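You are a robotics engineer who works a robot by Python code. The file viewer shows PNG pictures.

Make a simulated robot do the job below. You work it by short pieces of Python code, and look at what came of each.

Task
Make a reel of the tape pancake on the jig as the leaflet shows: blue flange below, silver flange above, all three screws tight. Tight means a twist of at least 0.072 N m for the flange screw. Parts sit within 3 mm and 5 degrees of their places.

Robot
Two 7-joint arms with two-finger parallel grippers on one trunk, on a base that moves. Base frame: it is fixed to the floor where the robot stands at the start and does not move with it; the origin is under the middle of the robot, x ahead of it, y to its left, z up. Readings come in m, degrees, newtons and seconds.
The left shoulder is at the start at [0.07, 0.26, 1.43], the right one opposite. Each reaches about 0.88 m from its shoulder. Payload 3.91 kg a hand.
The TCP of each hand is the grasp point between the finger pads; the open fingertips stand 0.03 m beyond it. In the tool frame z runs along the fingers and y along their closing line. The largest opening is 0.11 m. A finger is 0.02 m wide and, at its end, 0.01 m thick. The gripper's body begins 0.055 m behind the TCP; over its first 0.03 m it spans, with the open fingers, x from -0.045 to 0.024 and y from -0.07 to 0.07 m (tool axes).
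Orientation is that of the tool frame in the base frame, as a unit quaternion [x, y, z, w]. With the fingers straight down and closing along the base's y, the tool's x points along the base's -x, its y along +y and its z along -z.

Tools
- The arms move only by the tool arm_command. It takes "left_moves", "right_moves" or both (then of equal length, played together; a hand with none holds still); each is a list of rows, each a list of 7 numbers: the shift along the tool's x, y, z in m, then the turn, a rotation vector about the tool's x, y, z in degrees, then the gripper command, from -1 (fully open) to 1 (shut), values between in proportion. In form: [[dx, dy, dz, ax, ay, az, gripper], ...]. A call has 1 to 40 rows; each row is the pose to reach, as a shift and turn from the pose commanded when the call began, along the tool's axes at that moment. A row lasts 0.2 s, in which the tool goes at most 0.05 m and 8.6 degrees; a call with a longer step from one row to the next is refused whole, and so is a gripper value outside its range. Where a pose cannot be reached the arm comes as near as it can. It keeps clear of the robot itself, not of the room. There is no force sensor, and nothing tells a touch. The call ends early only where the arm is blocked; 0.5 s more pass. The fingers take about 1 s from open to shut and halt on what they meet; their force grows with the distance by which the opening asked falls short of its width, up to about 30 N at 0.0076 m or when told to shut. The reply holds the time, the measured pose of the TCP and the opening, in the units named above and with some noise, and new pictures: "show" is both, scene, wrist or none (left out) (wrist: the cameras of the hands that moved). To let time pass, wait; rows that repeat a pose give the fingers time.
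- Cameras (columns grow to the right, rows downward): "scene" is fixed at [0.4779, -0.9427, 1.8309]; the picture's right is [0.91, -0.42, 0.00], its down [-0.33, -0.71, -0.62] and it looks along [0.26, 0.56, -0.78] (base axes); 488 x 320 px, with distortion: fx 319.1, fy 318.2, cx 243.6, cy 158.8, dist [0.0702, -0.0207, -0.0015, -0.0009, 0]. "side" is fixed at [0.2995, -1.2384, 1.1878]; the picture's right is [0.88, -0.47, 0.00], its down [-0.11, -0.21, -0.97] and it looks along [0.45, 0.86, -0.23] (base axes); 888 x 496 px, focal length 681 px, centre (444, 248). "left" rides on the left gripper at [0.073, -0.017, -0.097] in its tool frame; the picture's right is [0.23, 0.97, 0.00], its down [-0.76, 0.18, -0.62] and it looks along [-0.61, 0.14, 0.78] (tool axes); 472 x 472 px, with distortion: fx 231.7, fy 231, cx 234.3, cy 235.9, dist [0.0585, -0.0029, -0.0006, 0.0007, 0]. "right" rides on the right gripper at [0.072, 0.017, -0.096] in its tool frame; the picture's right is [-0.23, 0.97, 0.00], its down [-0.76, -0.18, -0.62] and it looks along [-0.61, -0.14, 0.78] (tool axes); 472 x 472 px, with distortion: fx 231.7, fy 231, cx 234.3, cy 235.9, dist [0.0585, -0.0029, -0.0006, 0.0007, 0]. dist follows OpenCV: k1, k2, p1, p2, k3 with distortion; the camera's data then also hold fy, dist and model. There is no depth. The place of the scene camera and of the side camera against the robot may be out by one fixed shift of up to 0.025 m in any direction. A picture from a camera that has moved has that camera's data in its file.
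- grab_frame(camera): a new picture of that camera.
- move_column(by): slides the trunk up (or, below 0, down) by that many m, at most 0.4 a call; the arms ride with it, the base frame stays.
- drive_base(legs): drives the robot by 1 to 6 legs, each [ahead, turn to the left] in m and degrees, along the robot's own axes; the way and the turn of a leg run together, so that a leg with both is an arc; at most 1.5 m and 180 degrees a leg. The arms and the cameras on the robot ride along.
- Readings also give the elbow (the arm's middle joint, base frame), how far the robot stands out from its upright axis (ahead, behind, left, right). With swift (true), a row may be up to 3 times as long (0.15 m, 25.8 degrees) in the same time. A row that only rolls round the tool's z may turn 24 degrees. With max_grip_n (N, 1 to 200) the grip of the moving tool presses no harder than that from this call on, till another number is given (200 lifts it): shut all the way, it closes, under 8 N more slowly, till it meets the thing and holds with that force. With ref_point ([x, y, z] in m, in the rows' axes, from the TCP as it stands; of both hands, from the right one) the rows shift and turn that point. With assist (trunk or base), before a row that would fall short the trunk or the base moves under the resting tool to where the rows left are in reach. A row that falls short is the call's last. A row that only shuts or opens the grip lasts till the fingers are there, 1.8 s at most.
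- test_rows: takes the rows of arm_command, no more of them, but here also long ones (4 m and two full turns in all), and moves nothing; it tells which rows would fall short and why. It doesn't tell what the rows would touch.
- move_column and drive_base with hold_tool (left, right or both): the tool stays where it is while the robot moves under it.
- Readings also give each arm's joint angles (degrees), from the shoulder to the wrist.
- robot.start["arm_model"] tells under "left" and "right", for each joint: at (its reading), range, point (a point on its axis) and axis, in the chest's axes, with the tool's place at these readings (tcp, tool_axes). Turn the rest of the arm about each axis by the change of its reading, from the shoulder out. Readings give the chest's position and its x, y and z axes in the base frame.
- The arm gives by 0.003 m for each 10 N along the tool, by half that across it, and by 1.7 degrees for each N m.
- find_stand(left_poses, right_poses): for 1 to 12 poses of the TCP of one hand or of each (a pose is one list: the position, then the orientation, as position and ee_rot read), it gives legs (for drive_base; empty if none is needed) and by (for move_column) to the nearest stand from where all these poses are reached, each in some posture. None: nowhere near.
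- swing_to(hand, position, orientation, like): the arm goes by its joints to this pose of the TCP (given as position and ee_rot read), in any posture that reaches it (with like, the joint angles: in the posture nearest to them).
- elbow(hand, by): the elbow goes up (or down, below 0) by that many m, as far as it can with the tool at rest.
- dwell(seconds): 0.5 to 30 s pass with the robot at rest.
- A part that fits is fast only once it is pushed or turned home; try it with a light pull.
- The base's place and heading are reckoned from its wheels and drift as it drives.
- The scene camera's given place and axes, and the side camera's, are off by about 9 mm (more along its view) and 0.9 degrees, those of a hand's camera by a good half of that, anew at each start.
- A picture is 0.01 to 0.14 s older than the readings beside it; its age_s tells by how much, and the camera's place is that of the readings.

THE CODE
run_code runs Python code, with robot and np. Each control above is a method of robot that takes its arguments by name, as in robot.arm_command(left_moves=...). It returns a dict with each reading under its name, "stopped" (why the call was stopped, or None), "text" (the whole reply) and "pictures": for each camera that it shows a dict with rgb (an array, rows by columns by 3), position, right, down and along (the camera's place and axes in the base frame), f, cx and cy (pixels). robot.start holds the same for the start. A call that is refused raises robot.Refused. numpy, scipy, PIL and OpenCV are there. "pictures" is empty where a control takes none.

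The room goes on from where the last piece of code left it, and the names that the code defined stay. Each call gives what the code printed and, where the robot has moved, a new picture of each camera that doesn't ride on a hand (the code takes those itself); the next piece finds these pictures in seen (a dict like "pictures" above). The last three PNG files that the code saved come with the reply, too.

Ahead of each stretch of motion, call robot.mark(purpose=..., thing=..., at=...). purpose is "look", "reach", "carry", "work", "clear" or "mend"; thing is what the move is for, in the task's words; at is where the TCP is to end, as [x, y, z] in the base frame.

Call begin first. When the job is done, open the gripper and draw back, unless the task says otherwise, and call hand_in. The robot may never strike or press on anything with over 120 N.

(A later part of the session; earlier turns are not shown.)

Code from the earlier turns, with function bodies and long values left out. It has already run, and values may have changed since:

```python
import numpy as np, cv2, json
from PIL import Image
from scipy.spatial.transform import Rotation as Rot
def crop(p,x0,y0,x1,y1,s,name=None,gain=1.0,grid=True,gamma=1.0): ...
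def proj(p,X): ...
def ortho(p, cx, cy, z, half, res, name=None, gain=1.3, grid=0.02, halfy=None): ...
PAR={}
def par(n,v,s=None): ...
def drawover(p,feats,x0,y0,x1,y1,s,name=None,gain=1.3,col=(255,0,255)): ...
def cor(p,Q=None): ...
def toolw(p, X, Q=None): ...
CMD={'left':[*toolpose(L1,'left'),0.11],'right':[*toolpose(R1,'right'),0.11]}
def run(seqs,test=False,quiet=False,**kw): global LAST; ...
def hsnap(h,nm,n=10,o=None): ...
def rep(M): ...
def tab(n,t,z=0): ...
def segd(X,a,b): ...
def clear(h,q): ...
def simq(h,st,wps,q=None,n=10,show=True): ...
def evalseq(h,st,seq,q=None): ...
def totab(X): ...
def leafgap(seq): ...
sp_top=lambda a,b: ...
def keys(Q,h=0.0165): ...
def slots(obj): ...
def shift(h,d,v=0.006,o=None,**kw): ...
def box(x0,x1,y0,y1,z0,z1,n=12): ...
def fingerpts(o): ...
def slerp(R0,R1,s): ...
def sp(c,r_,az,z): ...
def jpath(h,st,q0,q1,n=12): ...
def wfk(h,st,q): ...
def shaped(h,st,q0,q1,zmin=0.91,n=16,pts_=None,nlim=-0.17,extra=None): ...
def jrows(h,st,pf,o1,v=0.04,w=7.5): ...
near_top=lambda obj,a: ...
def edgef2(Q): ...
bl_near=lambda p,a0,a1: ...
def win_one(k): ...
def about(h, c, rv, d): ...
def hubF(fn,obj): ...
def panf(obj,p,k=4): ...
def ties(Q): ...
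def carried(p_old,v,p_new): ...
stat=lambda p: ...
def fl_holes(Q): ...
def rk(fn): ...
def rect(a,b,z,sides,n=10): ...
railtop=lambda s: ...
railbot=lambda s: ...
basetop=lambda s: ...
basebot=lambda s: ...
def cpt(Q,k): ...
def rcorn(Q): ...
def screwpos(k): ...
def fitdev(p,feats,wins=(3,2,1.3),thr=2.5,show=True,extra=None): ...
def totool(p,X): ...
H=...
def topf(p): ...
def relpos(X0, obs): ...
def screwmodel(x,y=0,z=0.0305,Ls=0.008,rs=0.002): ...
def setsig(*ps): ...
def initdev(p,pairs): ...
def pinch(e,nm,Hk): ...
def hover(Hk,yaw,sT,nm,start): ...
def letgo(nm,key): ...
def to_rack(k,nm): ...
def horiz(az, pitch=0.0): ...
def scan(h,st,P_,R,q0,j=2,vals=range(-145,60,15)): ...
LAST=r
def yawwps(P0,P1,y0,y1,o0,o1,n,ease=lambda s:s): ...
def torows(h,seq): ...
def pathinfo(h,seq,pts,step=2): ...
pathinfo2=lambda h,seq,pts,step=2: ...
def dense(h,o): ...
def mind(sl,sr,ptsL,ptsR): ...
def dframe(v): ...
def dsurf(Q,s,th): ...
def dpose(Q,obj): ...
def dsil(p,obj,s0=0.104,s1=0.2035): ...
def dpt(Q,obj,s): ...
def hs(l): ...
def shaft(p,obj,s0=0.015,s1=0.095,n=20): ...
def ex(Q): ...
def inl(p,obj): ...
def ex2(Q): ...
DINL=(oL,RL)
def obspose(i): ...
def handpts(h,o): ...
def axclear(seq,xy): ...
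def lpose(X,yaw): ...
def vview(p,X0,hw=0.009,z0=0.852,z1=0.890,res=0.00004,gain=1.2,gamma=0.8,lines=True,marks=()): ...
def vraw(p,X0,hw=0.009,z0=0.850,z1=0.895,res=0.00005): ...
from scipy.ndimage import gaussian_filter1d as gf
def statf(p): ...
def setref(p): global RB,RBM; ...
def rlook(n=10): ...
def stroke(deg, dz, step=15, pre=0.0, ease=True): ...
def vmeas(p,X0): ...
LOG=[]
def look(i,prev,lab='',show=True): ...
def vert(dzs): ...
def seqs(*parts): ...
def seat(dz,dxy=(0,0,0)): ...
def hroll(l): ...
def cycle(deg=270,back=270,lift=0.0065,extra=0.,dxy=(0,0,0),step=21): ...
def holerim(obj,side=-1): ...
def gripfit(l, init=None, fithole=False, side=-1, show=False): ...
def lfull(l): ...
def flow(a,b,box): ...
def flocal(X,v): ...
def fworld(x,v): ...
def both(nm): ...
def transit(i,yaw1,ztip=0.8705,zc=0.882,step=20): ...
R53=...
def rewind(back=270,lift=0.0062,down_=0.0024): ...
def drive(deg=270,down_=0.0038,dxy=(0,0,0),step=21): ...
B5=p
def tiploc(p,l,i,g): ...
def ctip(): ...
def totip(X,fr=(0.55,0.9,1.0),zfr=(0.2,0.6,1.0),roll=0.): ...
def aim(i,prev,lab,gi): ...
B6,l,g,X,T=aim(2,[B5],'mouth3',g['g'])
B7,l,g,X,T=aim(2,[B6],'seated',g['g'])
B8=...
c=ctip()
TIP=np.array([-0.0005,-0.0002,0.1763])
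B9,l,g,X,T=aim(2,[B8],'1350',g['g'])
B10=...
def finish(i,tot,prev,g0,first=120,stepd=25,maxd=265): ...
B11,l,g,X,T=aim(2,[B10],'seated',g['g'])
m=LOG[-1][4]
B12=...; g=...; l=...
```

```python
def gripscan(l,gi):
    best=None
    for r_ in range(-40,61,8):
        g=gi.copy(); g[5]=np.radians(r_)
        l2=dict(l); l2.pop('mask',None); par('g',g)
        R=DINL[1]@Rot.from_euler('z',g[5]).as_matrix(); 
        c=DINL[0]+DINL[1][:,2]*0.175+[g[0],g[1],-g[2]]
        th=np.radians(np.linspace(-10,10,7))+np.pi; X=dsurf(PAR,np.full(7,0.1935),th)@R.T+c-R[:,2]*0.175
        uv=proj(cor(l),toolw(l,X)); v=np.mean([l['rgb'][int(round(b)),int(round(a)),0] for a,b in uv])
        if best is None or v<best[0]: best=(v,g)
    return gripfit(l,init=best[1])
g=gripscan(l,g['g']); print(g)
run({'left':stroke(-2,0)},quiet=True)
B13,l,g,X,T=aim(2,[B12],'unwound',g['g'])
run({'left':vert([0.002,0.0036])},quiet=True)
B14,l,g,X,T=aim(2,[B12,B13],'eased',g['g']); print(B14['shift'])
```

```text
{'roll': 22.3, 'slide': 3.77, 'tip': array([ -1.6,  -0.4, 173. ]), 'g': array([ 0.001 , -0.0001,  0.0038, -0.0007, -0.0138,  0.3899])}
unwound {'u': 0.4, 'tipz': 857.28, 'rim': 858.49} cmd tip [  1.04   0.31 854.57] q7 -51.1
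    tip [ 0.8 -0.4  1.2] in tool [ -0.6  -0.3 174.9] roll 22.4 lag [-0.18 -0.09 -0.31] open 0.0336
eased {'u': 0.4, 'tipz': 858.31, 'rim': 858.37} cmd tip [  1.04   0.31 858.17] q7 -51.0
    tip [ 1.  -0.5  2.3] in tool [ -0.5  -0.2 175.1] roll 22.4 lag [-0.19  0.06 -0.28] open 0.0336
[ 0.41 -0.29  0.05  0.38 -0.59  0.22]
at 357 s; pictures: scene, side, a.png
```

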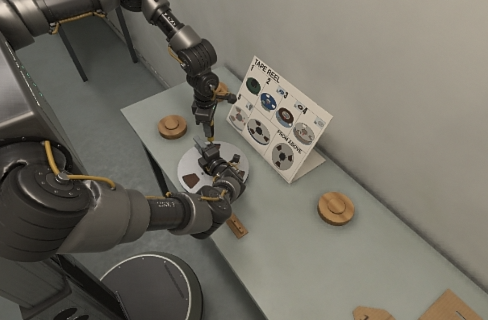

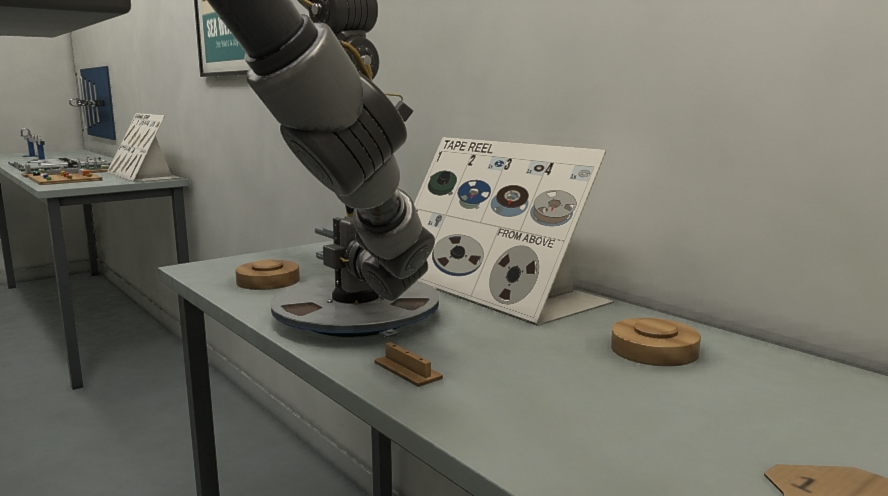

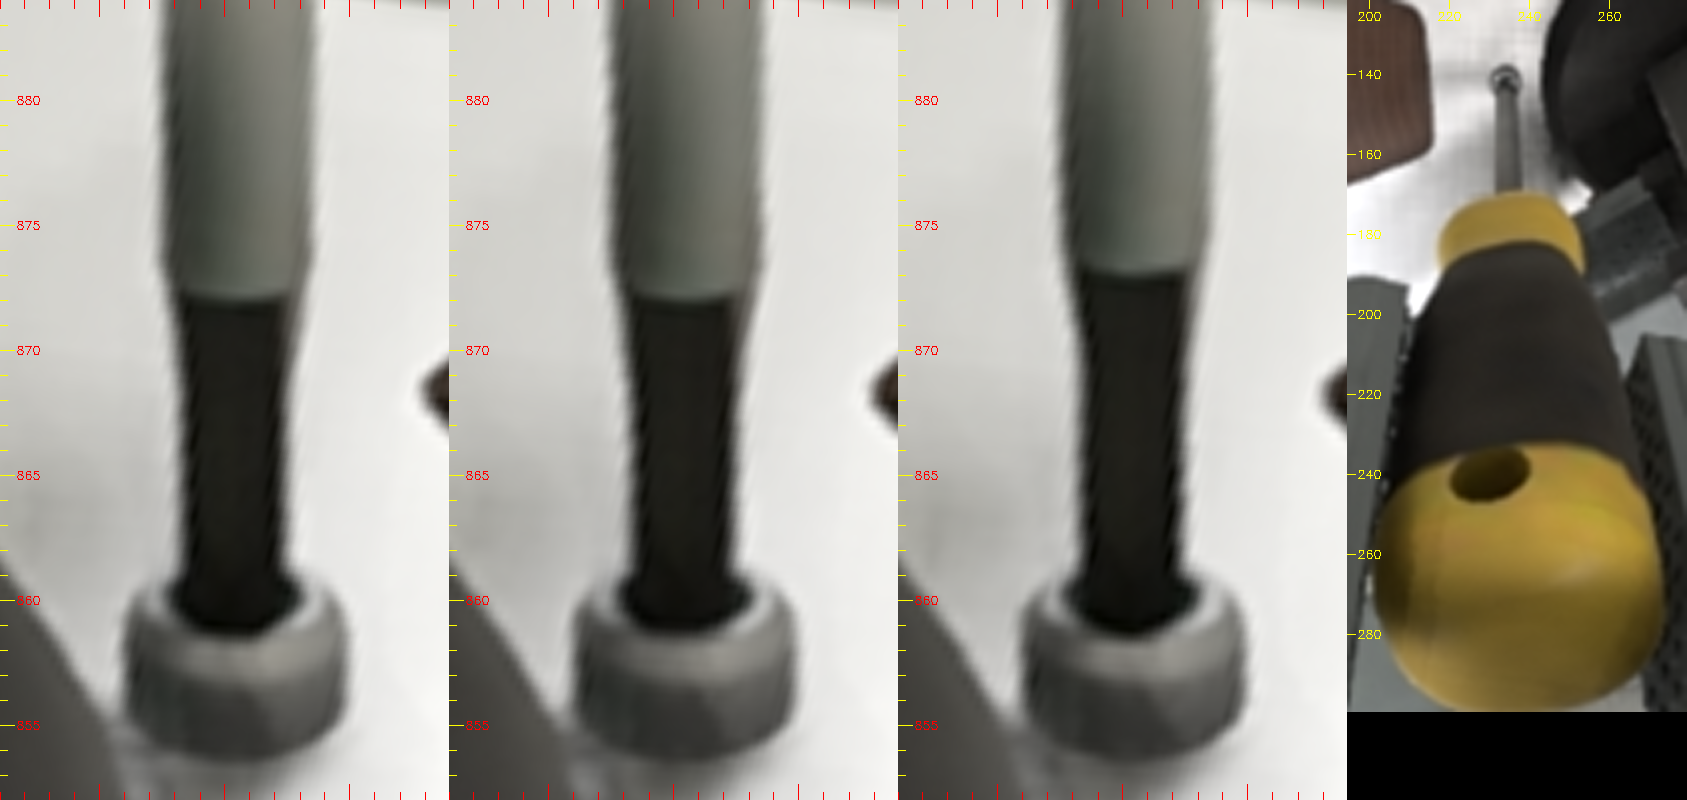

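```python
TIP=np.array([-0.0006,-0.0003,0.1750]); OFF=np.array([0.0007,0.0,0])
robot.mark(purpose='clear',thing='far screw',at=[0.691,-0.2017,1.04])
run({'left':vert([0.003,0.007])},quiet=True,max_grip_n=30)
B15,l,g,X,T=aim(2,[B14],'out',g['g']); print(B15['shift']); S2END=B15
Image.fromarray(hs([vview(x,H[2],res=0.00003,z0=0.850,z1=0.880) for x in (R53,B5,B15)])).save('b.png')
if abs(B15['shift'][2])<0.6 and LOG[-1][4]['rim']<859.2:
    sl,sr=transit(1,292.2,ztip=0.869,step=8.3)
    r=run({'left':sl,'right':sr},test=True)
    if 'short' not in r['text']:
        robot.mark(purpose='carry',thing='screwdriver',at=[float(x) for x in sl[-1][0]])
        run({'left':sl,'right':sr})
        R54=hsnap('right','R54',16); L54=hsnap('left','L54',12); setsig(R54,L54)
        fitdev(R54,topf(R54),wins=(5,3,2,1.3)); fitdev(L54,topf(L54))
        g=gripfit(L54,init=g['g']); X,T,r_=tiploc(R54,L54,1,g); print((X-H[1])*1e3,T*1e3,r_,g['roll'],vmeas(R54,H[1]))
        Image.fromarray(hs([vview(R54,H[1],res=0.00004,z0=0.852,z1=0.892,marks=[X,H[1]+[0,0,0.0072]]),ortho(cor(R54),H[1][0],H[1][1],0.8635,0.008,0.00003,None,1.3,0.005),drawover(R54,topf(R54),290,0,472,310,3)])).save('a.png')
```

```text
out {'u': -0.18, 'tipz': 867.37, 'rim': 858.75} cmd tip [  1.01   0.45 866.47] q7 -50.6
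    tip [-0.4  0.3 10.8] in tool [ -1.3  -0.3 174.7] roll 22.3 lag [-0.26  0.13 -0.16] open 0.0334
[ 0.15 -0.25  0.1   0.5  -0.55  0.23]
19 rows: every row is in reach
left t 362.5 at [ 0.7064 -0.2797  1.0448] read [ 0.7067 -0.2814  1.044 ] off cmd mm [-0.6  1.3  0.8] deg [-0.3   0.05  0.07] open 0.0334 q [84.0, -1.3, -107.0, 76.1, -71.9, -1.7, 89.0] chest z 1.4326
right t 362.5 at [ 0.6693 -0.2679  0.9331] read [ 0.6699 -0.2693  0.9334] off cmd mm [1.1 0.8 0.1] deg [ 0.15  0.1  -0.06] open 0.0308 q [38.1, 12.6, -82.3, 47.5, -12.6, 54.4, -60.5] chest z 1.4326
R54 40 0.20 0.20; R54 14 0.07 0.25; R54 25 0.20 0.33; R54 12 -0.29 0.52; 
dev [-0.0003 -0.0002 -0.0011  0.0012  0.0024 -0.0001] TCP [ 0.669  -0.2681  0.932 ]
L54 74 -0.01 0.12; L54 51 0.19 0.29; L54 25 -0.17 0.20; L54 26 -0.09 0.52; 
dev [ 0.0013 -0.0006 -0.0004  0.0011 -0.0004 -0.0007] TCP [ 0.7077 -0.2803  1.0444]
[ 0.8843 -0.7832 12.6785] [ -1.1894  -0.9526 175.2593] [-0.5  0.4  1.1] 23.3 {'u': 0.2, 'tipz': 868.76, 'rim': 862.04}
at 363 s; pictures: scene, side, b.png, a.png
```

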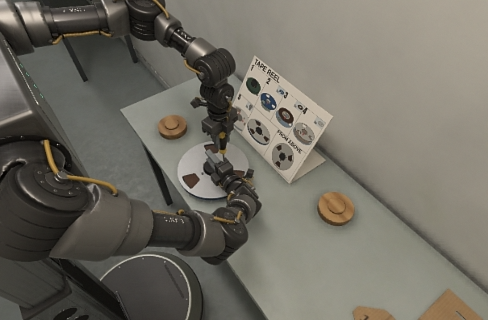

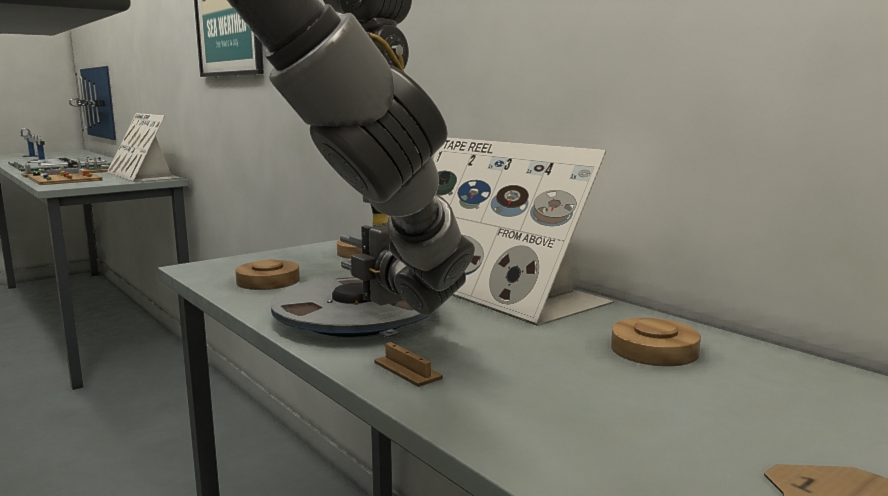

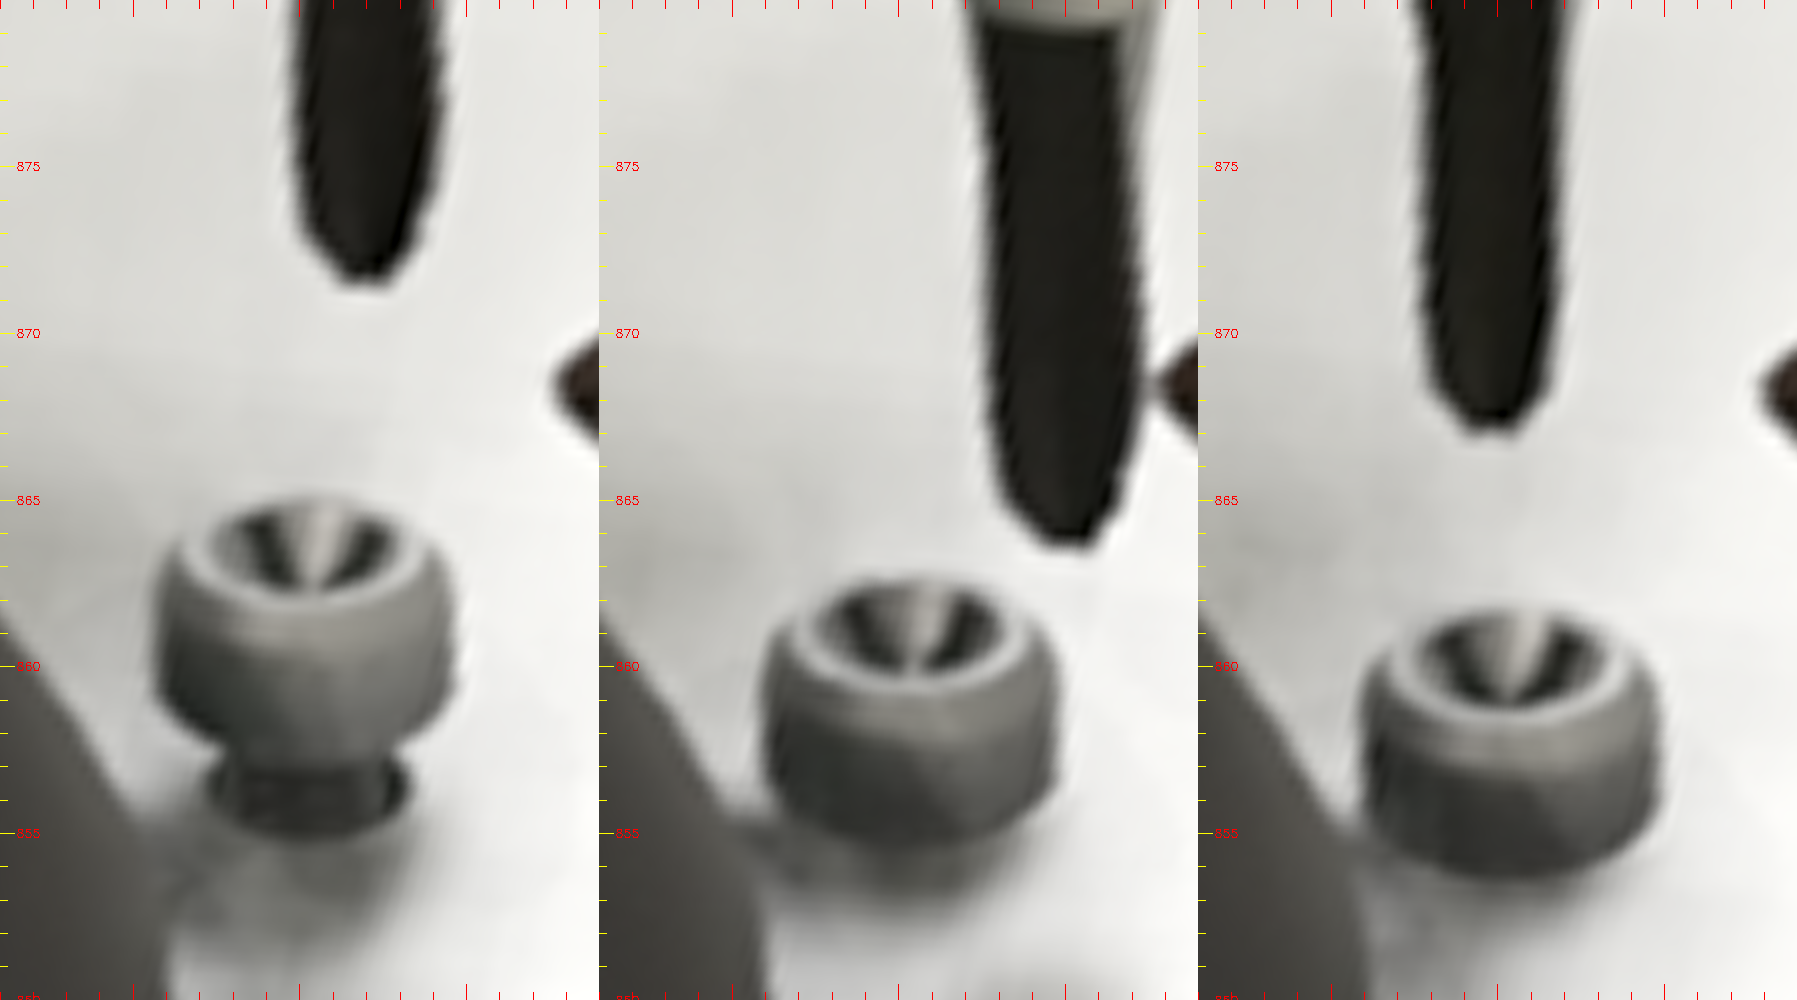

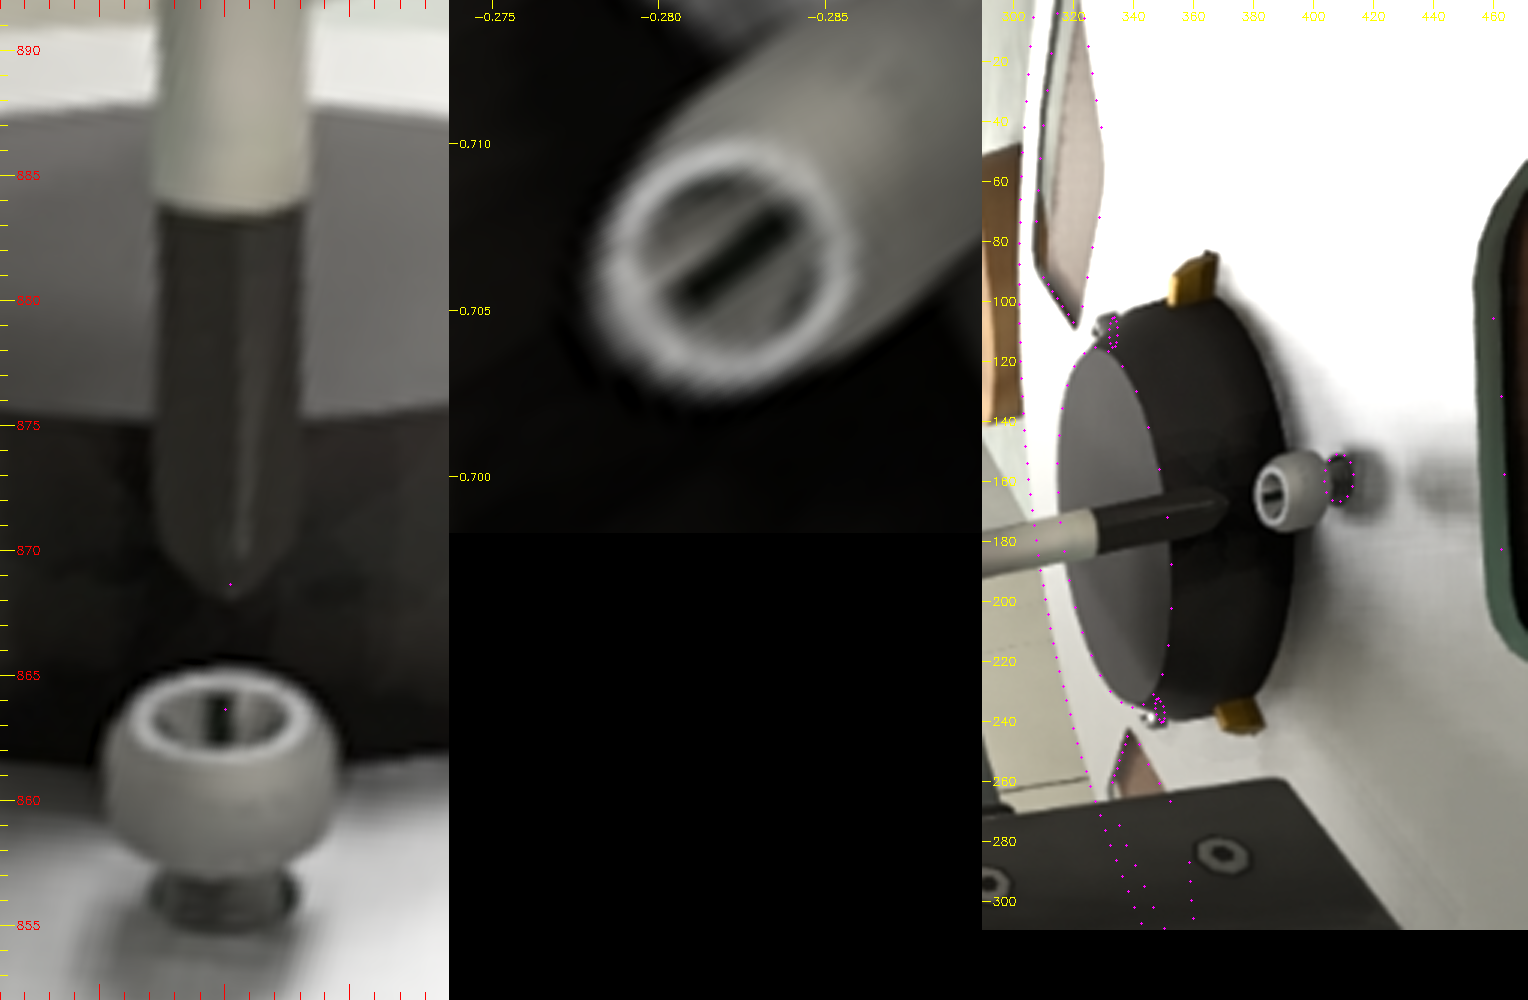

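```python
vmeas0=vmeas
def vmeas(p,X0):
    g,us,zs=vraw(p,X0)
    def sub(x,y,k): 
        a,b,c=y[k-1:k+2]; return x[k]+(x[1]-x[0])*0.5*(a-c)/(a-2*b+c-1e-12)
    m=np.where((zs>870)&(zs<886.5))[0]
    c=gf(g[:,abs(us)<1.5].mean(1),3,order=1); zb=zs[m[np.argmin(c[m])]]
    row=gf(g[(zs>zb+1.2)&(zs<zb+3)].mean(0),3,order=1); w=int(6.15/0.05); k=np.argmax(gf(row[:-w]-row[w:],2))
    a=k-8+np.argmax(row[k-8:k+9]); b=k+w-8+np.argmin(row[k+w-8:k+w+9]); uc=(us[a]+us[b])/2
    c=gf(g[:,abs(us-uc)<1.0].mean(1),3,order=1); zb=sub(zs,c,m[np.argmin(c[m])])
    c=gf(g[:,abs(us+0.1)<0.8].mean(1),3,order=1); m=np.where((zs>857.5)&(zs<863.2))[0]; zr=sub(zs,c,m[np.argmax(c[m])])
    return dict(u=float(round(uc,2)),tipz=float(round(zb-14.75,2)),rim=float(round(zr,2)))
print(vmeas(R54,H[1])); setref(R54)
TIP=np.array([-0.0009,-0.0006,0.1750]); print((ctip()-H[1])*1e3)
robot.mark(purpose='work',thing='right screw',at=[0.7063,-0.2817,1.035])
run({'left':totip(ctip()+[-0.0005,0.0005,-0.0048],fr=(0.7,1.0),zfr=(0.55,1.0))},quiet=True)
C1,l,g,X,T=aim(1,[R54],'mouth',g['g'])
```

```text
{'u': 0.25, 'tipz': 868.76, 'rim': 862.04}
[ 0.5356 -0.3911 12.5448]
mouth {'u': 0.13, 'tipz': 864.14, 'rim': 861.68} cmd tip [  0.04   0.11 864.2 ] q7 88.6
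    tip [ 0.8 -0.8  8.1] in tool [ -1.2  -0.7 175.3] roll 23.3 lag [-0.28 -0.02 -0.09] open 0.0334
at 363 s; pictures: scene, side, a.png
```

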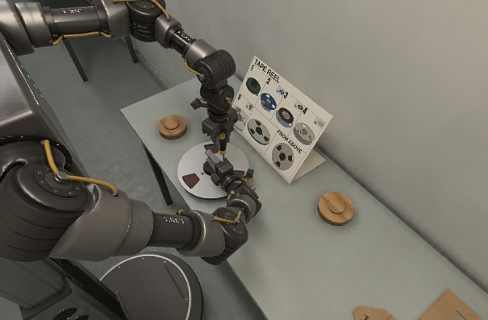

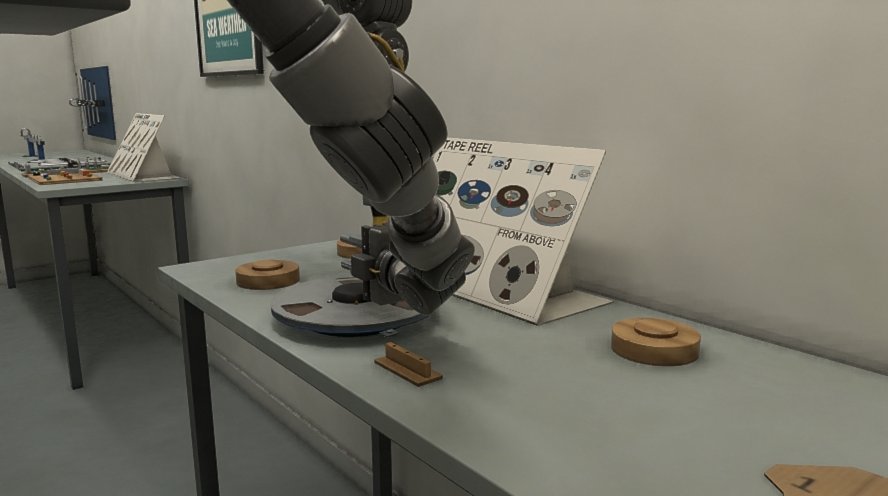

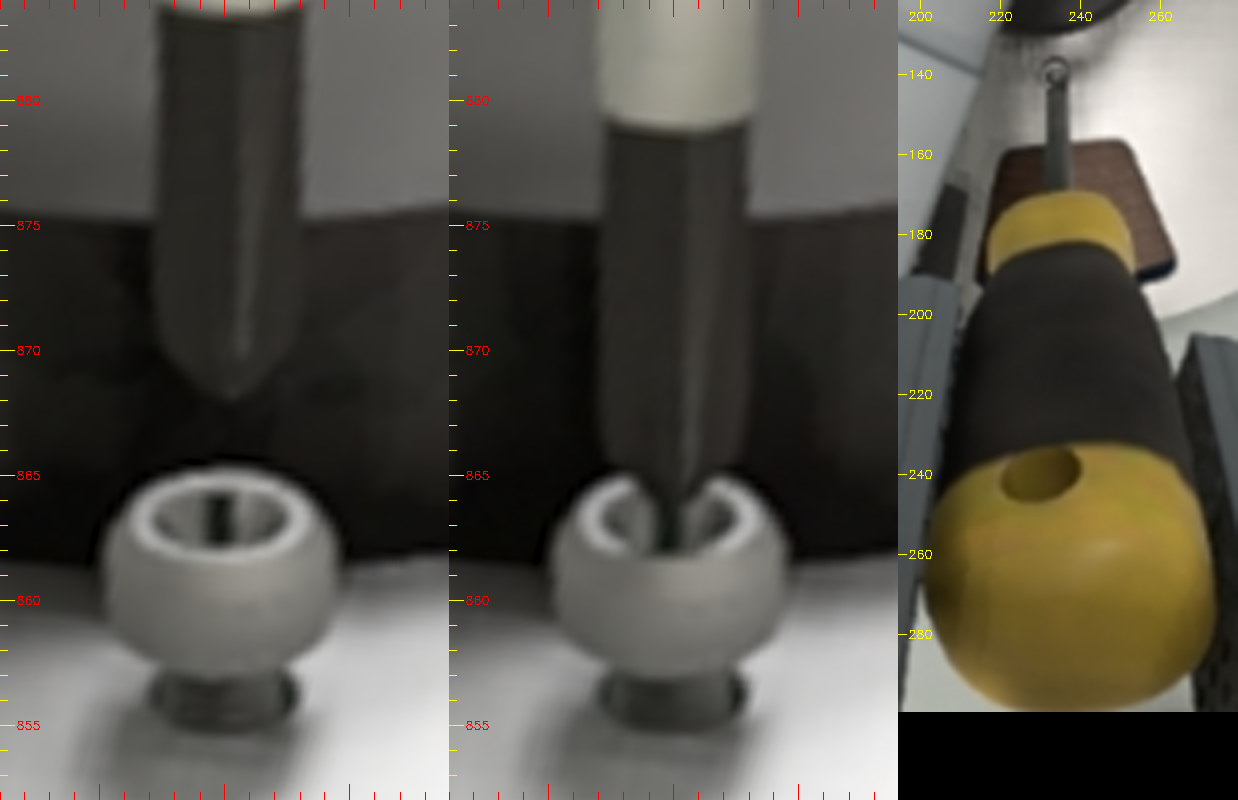

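```python
TGT=H[1]+[0.0004,-0.0005,0]
def seated(m): return m['rim']-m['tipz']>0.85 and abs(m['u'])<0.8
run({'left':vert([-0.003,-0.005,-0.006])},quiet=True)
C2,l,g,X,T=aim(1,[C1],'0',g['g']); m0=LOG[-1][4]; tot=0; prev=C2
def strokes(i,degs,first=False):
    global tot,prev,g,m0,TIP,l
    for k,dg in enumerate(degs):
        if not(first and k==0):
            run({'left':rewind(lift=0.0066,down_=0.0018)},quiet=True)
            p,l,g,X,T=aim(i,[prev],'back',g['g']); e=np.r_[(X-TGT)[:2],0]
            if np.linalg.norm(e)>0.0014: print('aim off'); return False
            run({'left':seqs(lambda:seat(0.0048,-0.45*e),lambda:stroke(dg,0.0008*dg/360,step=21))},quiet=True)
        else: run({'left':stroke(dg,0.0008*dg/360,step=21)},quiet=True)
        tot+=dg; p,l,g,X,T=aim(i,[C2,prev],str(tot),g['g']); m=LOG[-1][4]; prev=p
        if not seated(m) or abs(m0['tipz']-m['tipz']-0.8*dg/360)>0.3: print('unexpected'); m0=m; return False
        m0=m
    return True
if seated(m0): strokes(1,[230,270,270,270,270],first=True)
```

```text
0 {'u': -0.05, 'tipz': 860.31, 'rim': 861.6} cmd tip [  0.04   0.11 858.2 ] q7 88.3
    tip [ 0.2 -0.3  4.1] in tool [ -1.7  -0.6 175.4] roll 23.3 lag [-0.15 -0.01 -0.09] open 0.0334
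230 {'u': -0.35, 'tipz': 859.76, 'rim': 861.3} cmd tip [  0.04   0.11 857.69] q7 -130.3
    tip [ 0.1 -0.7  3.6] in tool [ -0.8  -0.8 175.3] roll 23.3 lag [-0.04 -0.21  0.16] open 0.0334
back {'u': -0.5, 'tipz': 862.46, 'rim': 861.32} cmd tip [  0.04   0.11 862.49] q7 128.7
    tip [ 0.2 -1.   6.4] in tool [ -2.   -0.9 175.2] roll 23.3 lag [-0.22  0.04 -0.02] open 0.0334
500 {'u': -0.22, 'tipz': 859.15, 'rim': 860.58} cmd tip [  0.11   0.35 857.09] q7 -130.8
    tip [ 0.1 -0.5  3. ] in tool [ -1.   -0.8 175.5] roll 23.2 lag [-0.18  0.01  0.04] open 0.0334
back {'u': -0.77, 'tipz': 861.28, 'rim': 860.69} cmd tip [  0.11   0.35 861.89] q7 127.9
    tip [-0.2 -0.9  5. ] in tool [ -2.   -0.7 175. ] roll 23.4 lag [-0.08  0.29  0.08] open 0.0334
770 {'u': -0.35, 'tipz': 858.49, 'rim': 860.03} cmd tip [  0.4    0.54 856.49] q7 -130.7
    tip [ 0.  -0.6  2.3] in tool [ -1.   -0.8 175.4] roll 23.2 lag [-0.13  0.28 -0.24] open 0.0334
back {'u': 0.75, 'tipz': 861.52, 'rim': 859.91} cmd tip [  0.4    0.54 861.29] q7 128.5
    tip [ 1.3 -0.4  5.5] in tool [ -2.2  -0.7 175.2] roll 23.4 lag [-0.27  0.13  0.18] open 0.0334
1040 {'u': -0.32, 'tipz': 857.98, 'rim': 859.35} cmd tip [  0.01   0.49 855.89] q7 -131.3
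    tip [ 0.1 -0.6  1.8] in tool [ -0.7  -0.8 175.3] roll 23.2 lag [-0.32  0.12  0.05] open 0.0334
back {'u': 0.03, 'tipz': 859.93, 'rim': 859.32} cmd tip [  0.01   0.49 860.69] q7 128.3
    tip [ 0.5 -0.6  3.8] in tool [ -2.1  -0.8 175.2] roll 23.4 lag [-0.22  0.14  0.2 ] open 0.0334
1310 {'u': -0.4, 'tipz': 857.37, 'rim': 858.74} cmd tip [ -0.05   0.52 855.29] q7 -130.1
    tip [ 0.1 -0.7  1.2] in tool [ -0.7  -0.8 175.5] roll 23.3 lag [-0.28 -0.05 -0.13] open 0.0334
at 397 s; pictures: scene, side, a.png
```

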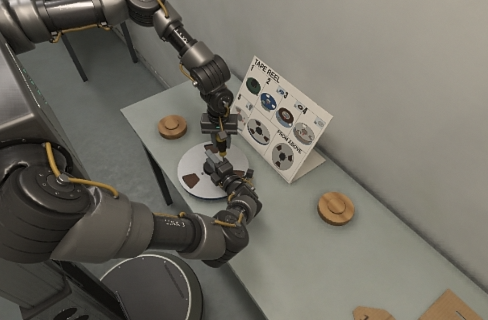

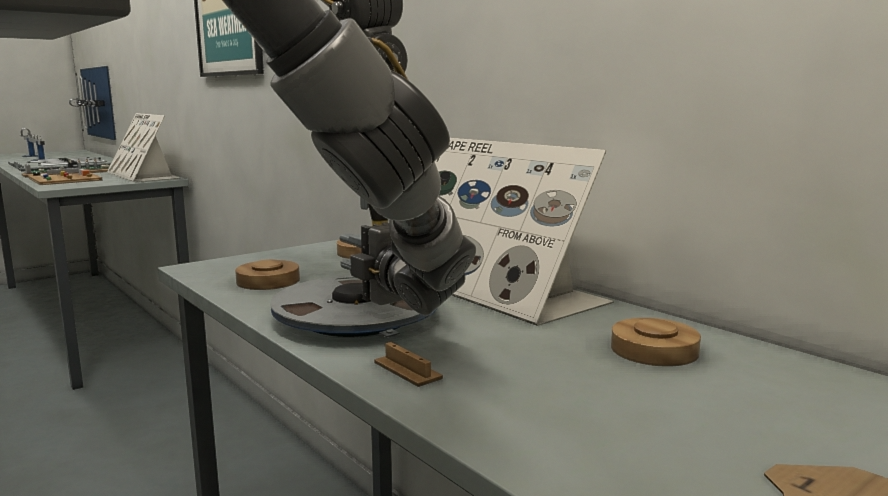

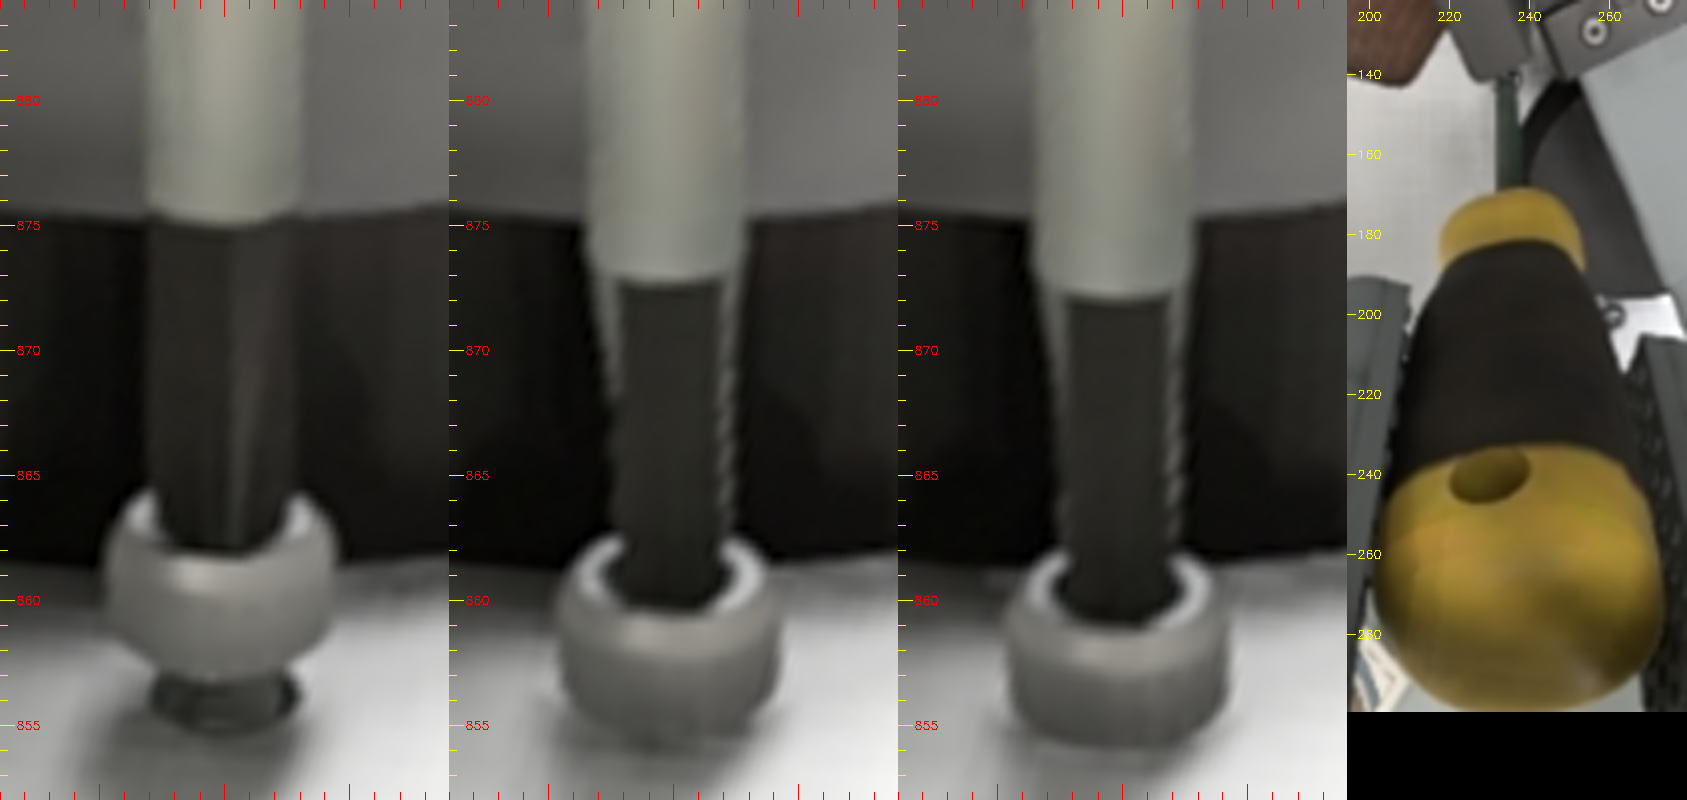

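```python
gripfit0=gripfit
def aim(i,prev,lab,gi):
    p,l=look(i,prev,lab); lag=lfull(l); g=gripscan(l,gi); X,T,r_=tiploc(p,l,i,g)
    print('    tip',np.round((X-H[i])*1e3,1),'in tool',np.round(T*1e3,1),'roll',g['roll'],'lag',lag,'open',LAST['left_opening']); return p,l,g,X,T
gk=g
run({'left':rewind(lift=0.0066,down_=0.0018)},quiet=True)
p,l,g,X,T=aim(1,[prev],'back',g['g']); e=np.r_[(X-TGT)[:2],0]
if np.linalg.norm(e)<0.0014 and abs(g['roll']-gk['roll'])<2:
    run({'left':seat(0.0051,-0.45*e)},quiet=True)
    C3,l,g,X,T=aim(1,[prev],'seated',g['g'])
    if seated(LOG[-1][4]): C4,l,g,done=finish(1,1310,C3,g,first=160,stepd=25,maxd=275)
```

```text
back {'u': -0.85, 'tipz': 860.94, 'rim': 858.92} cmd tip [ -0.05   0.52 860.09] q7 128.7
    tip [-0.3 -1.   4.8] in tool [ -1.8  -0.9 175.3] roll 23.4 lag [-0.17  0.18  0.03] open 0.0334
seated {'u': -0.17, 'tipz': 857.47, 'rim': 858.65} cmd tip [  0.25   0.75 854.99] q7 128.3
    tip [ 0.6 -1.   1.5] in tool [ -1.7  -0.9 175.2] roll 23.4 lag [-0.06 -0.11 -0.05] open 0.0334
1470 {'u': -0.1, 'tipz': 856.99, 'rim': 858.43} cmd tip [  0.25   0.75 854.63] q7 -19.5
    tip [-0.2  0.2  0.5] in tool [ -0.1  -1.  175.7] roll 24.1 lag [-0.27  0.2   0.3 ] open 0.034
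1495 {'u': -0.15, 'tipz': 856.88, 'rim': 858.33} cmd tip [  0.25   0.75 854.58] q7 -45.9
    tip [ 0.6 -0.8  0.9] in tool [ -1.1   0.1 174.8] roll 22.9 lag [-0.23 -0.2   0.42] open 0.034
1520 {'u': -0.17, 'tipz': 856.95, 'rim': 858.48} cmd tip [  0.25   0.75 854.52] q7 -70.4
    tip [ 0.9 -1.5  1.2] in tool [ -0.5  -1.  174.3] roll 35.6 lag [-0.33 -0.24  0.55] open 0.0335
slips
at 405 s; pictures: scene, side, a.png
```

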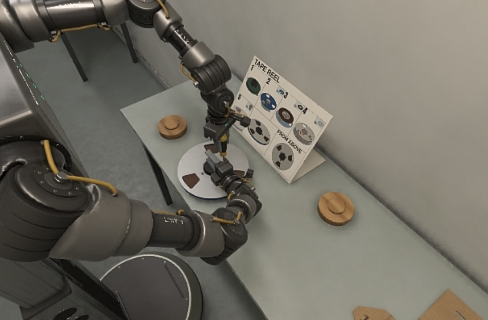

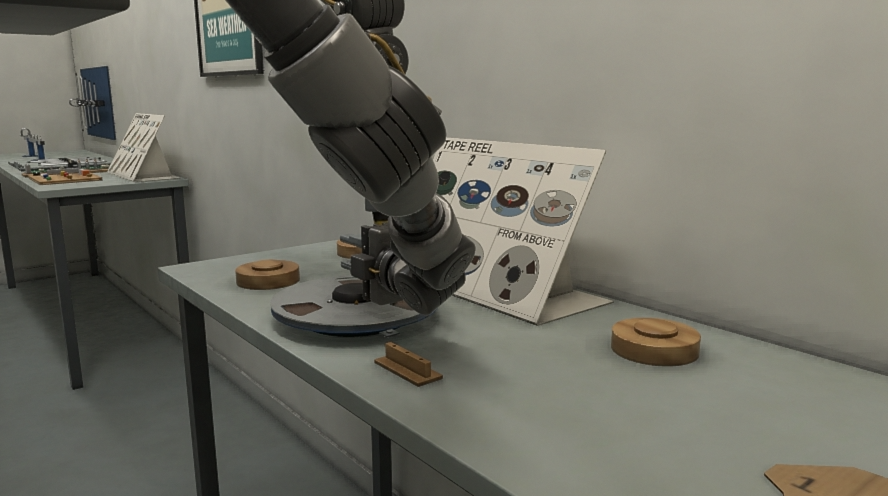

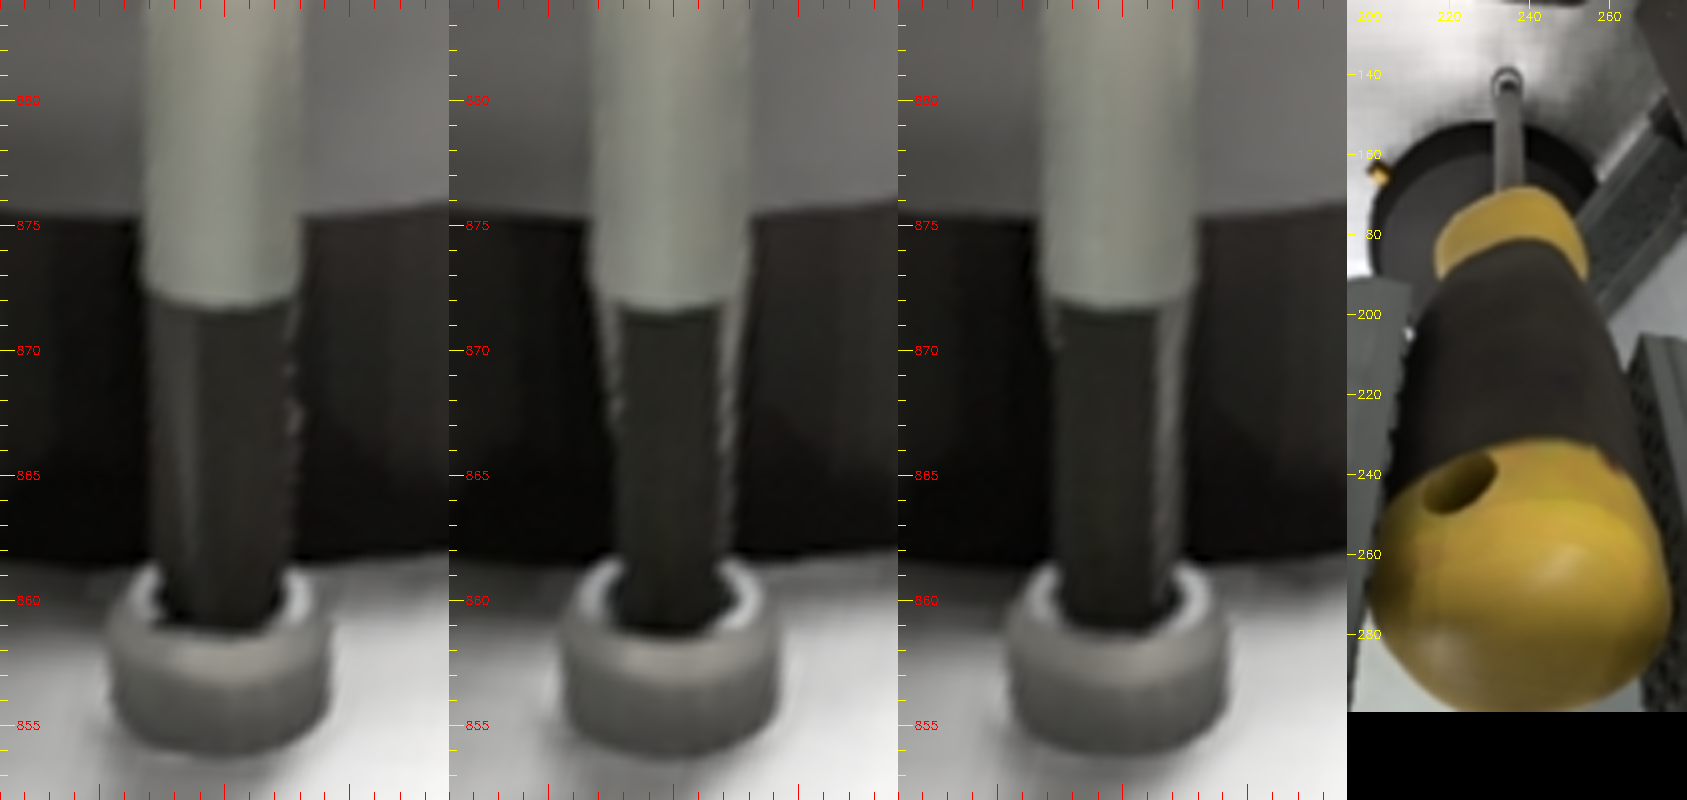

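```python
robot.mark(purpose='clear',thing='right screw',at=[0.7063,-0.2817,1.04])
run({'left':seqs(lambda:stroke(-2,0),lambda:stroke(-0.01,0),lambda:vert([0.002,0.0038]))},quiet=True)
C5,l,g,X,T=aim(1,[C4],'eased',g['g']); print(C5['shift']); m=LOG[-1][4]
if m['tipz']>857.5 and m['rim']<858.9 and abs(C5['shift'][2]-C4['shift'][2])<0.4:
    run({'left':vert([0.003,0.007])},quiet=True,max_grip_n=30)
    C6,l,g,X,T=aim(1,[C4,C5],'out',g['g']); print(C6['shift'],C4['shift'])
    Image.fromarray(hs([vview(x,H[1],res=0.00003,z0=0.850,z1=0.880) for x in (R54,C6)]+[crop(C6,290,0,472,310,3)])).save('b.png')
print(np.degrees(np.arctan2(-CMD['left'][1][1,0],-CMD['left'][1][0,0])))
```

```text
eased {'u': -0.65, 'tipz': 858.56, 'rim': 858.36} cmd tip [  0.25   0.75 858.32] q7 -69.0
    tip [ 0.6 -1.7  2.8] in tool [  0.4  -0.4 174. ] roll 35.9 lag [-0.13  0.08 -0.02] open 0.0332
[-0.32 -0.36  0.28  0.18  0.17  0.07]
out {'u': -0.25, 'tipz': 866.18, 'rim': 861.99} cmd tip [  0.25   0.75 865.32] q7 -68.9
    tip [ 0.7 -1.1 10.2] in tool [  0.4  -0.5 174.1] roll 36.2 lag [-0.12  0.03 -0.04] open 0.0329
[-0.56 -0.32  0.28  0.22 -0.09  0.07] [-0.78 -0.25  0.3   0.   -0.23 -0.04]
124.21000000000001
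at 407 s; pictures: scene, side, a.png, b.png
```

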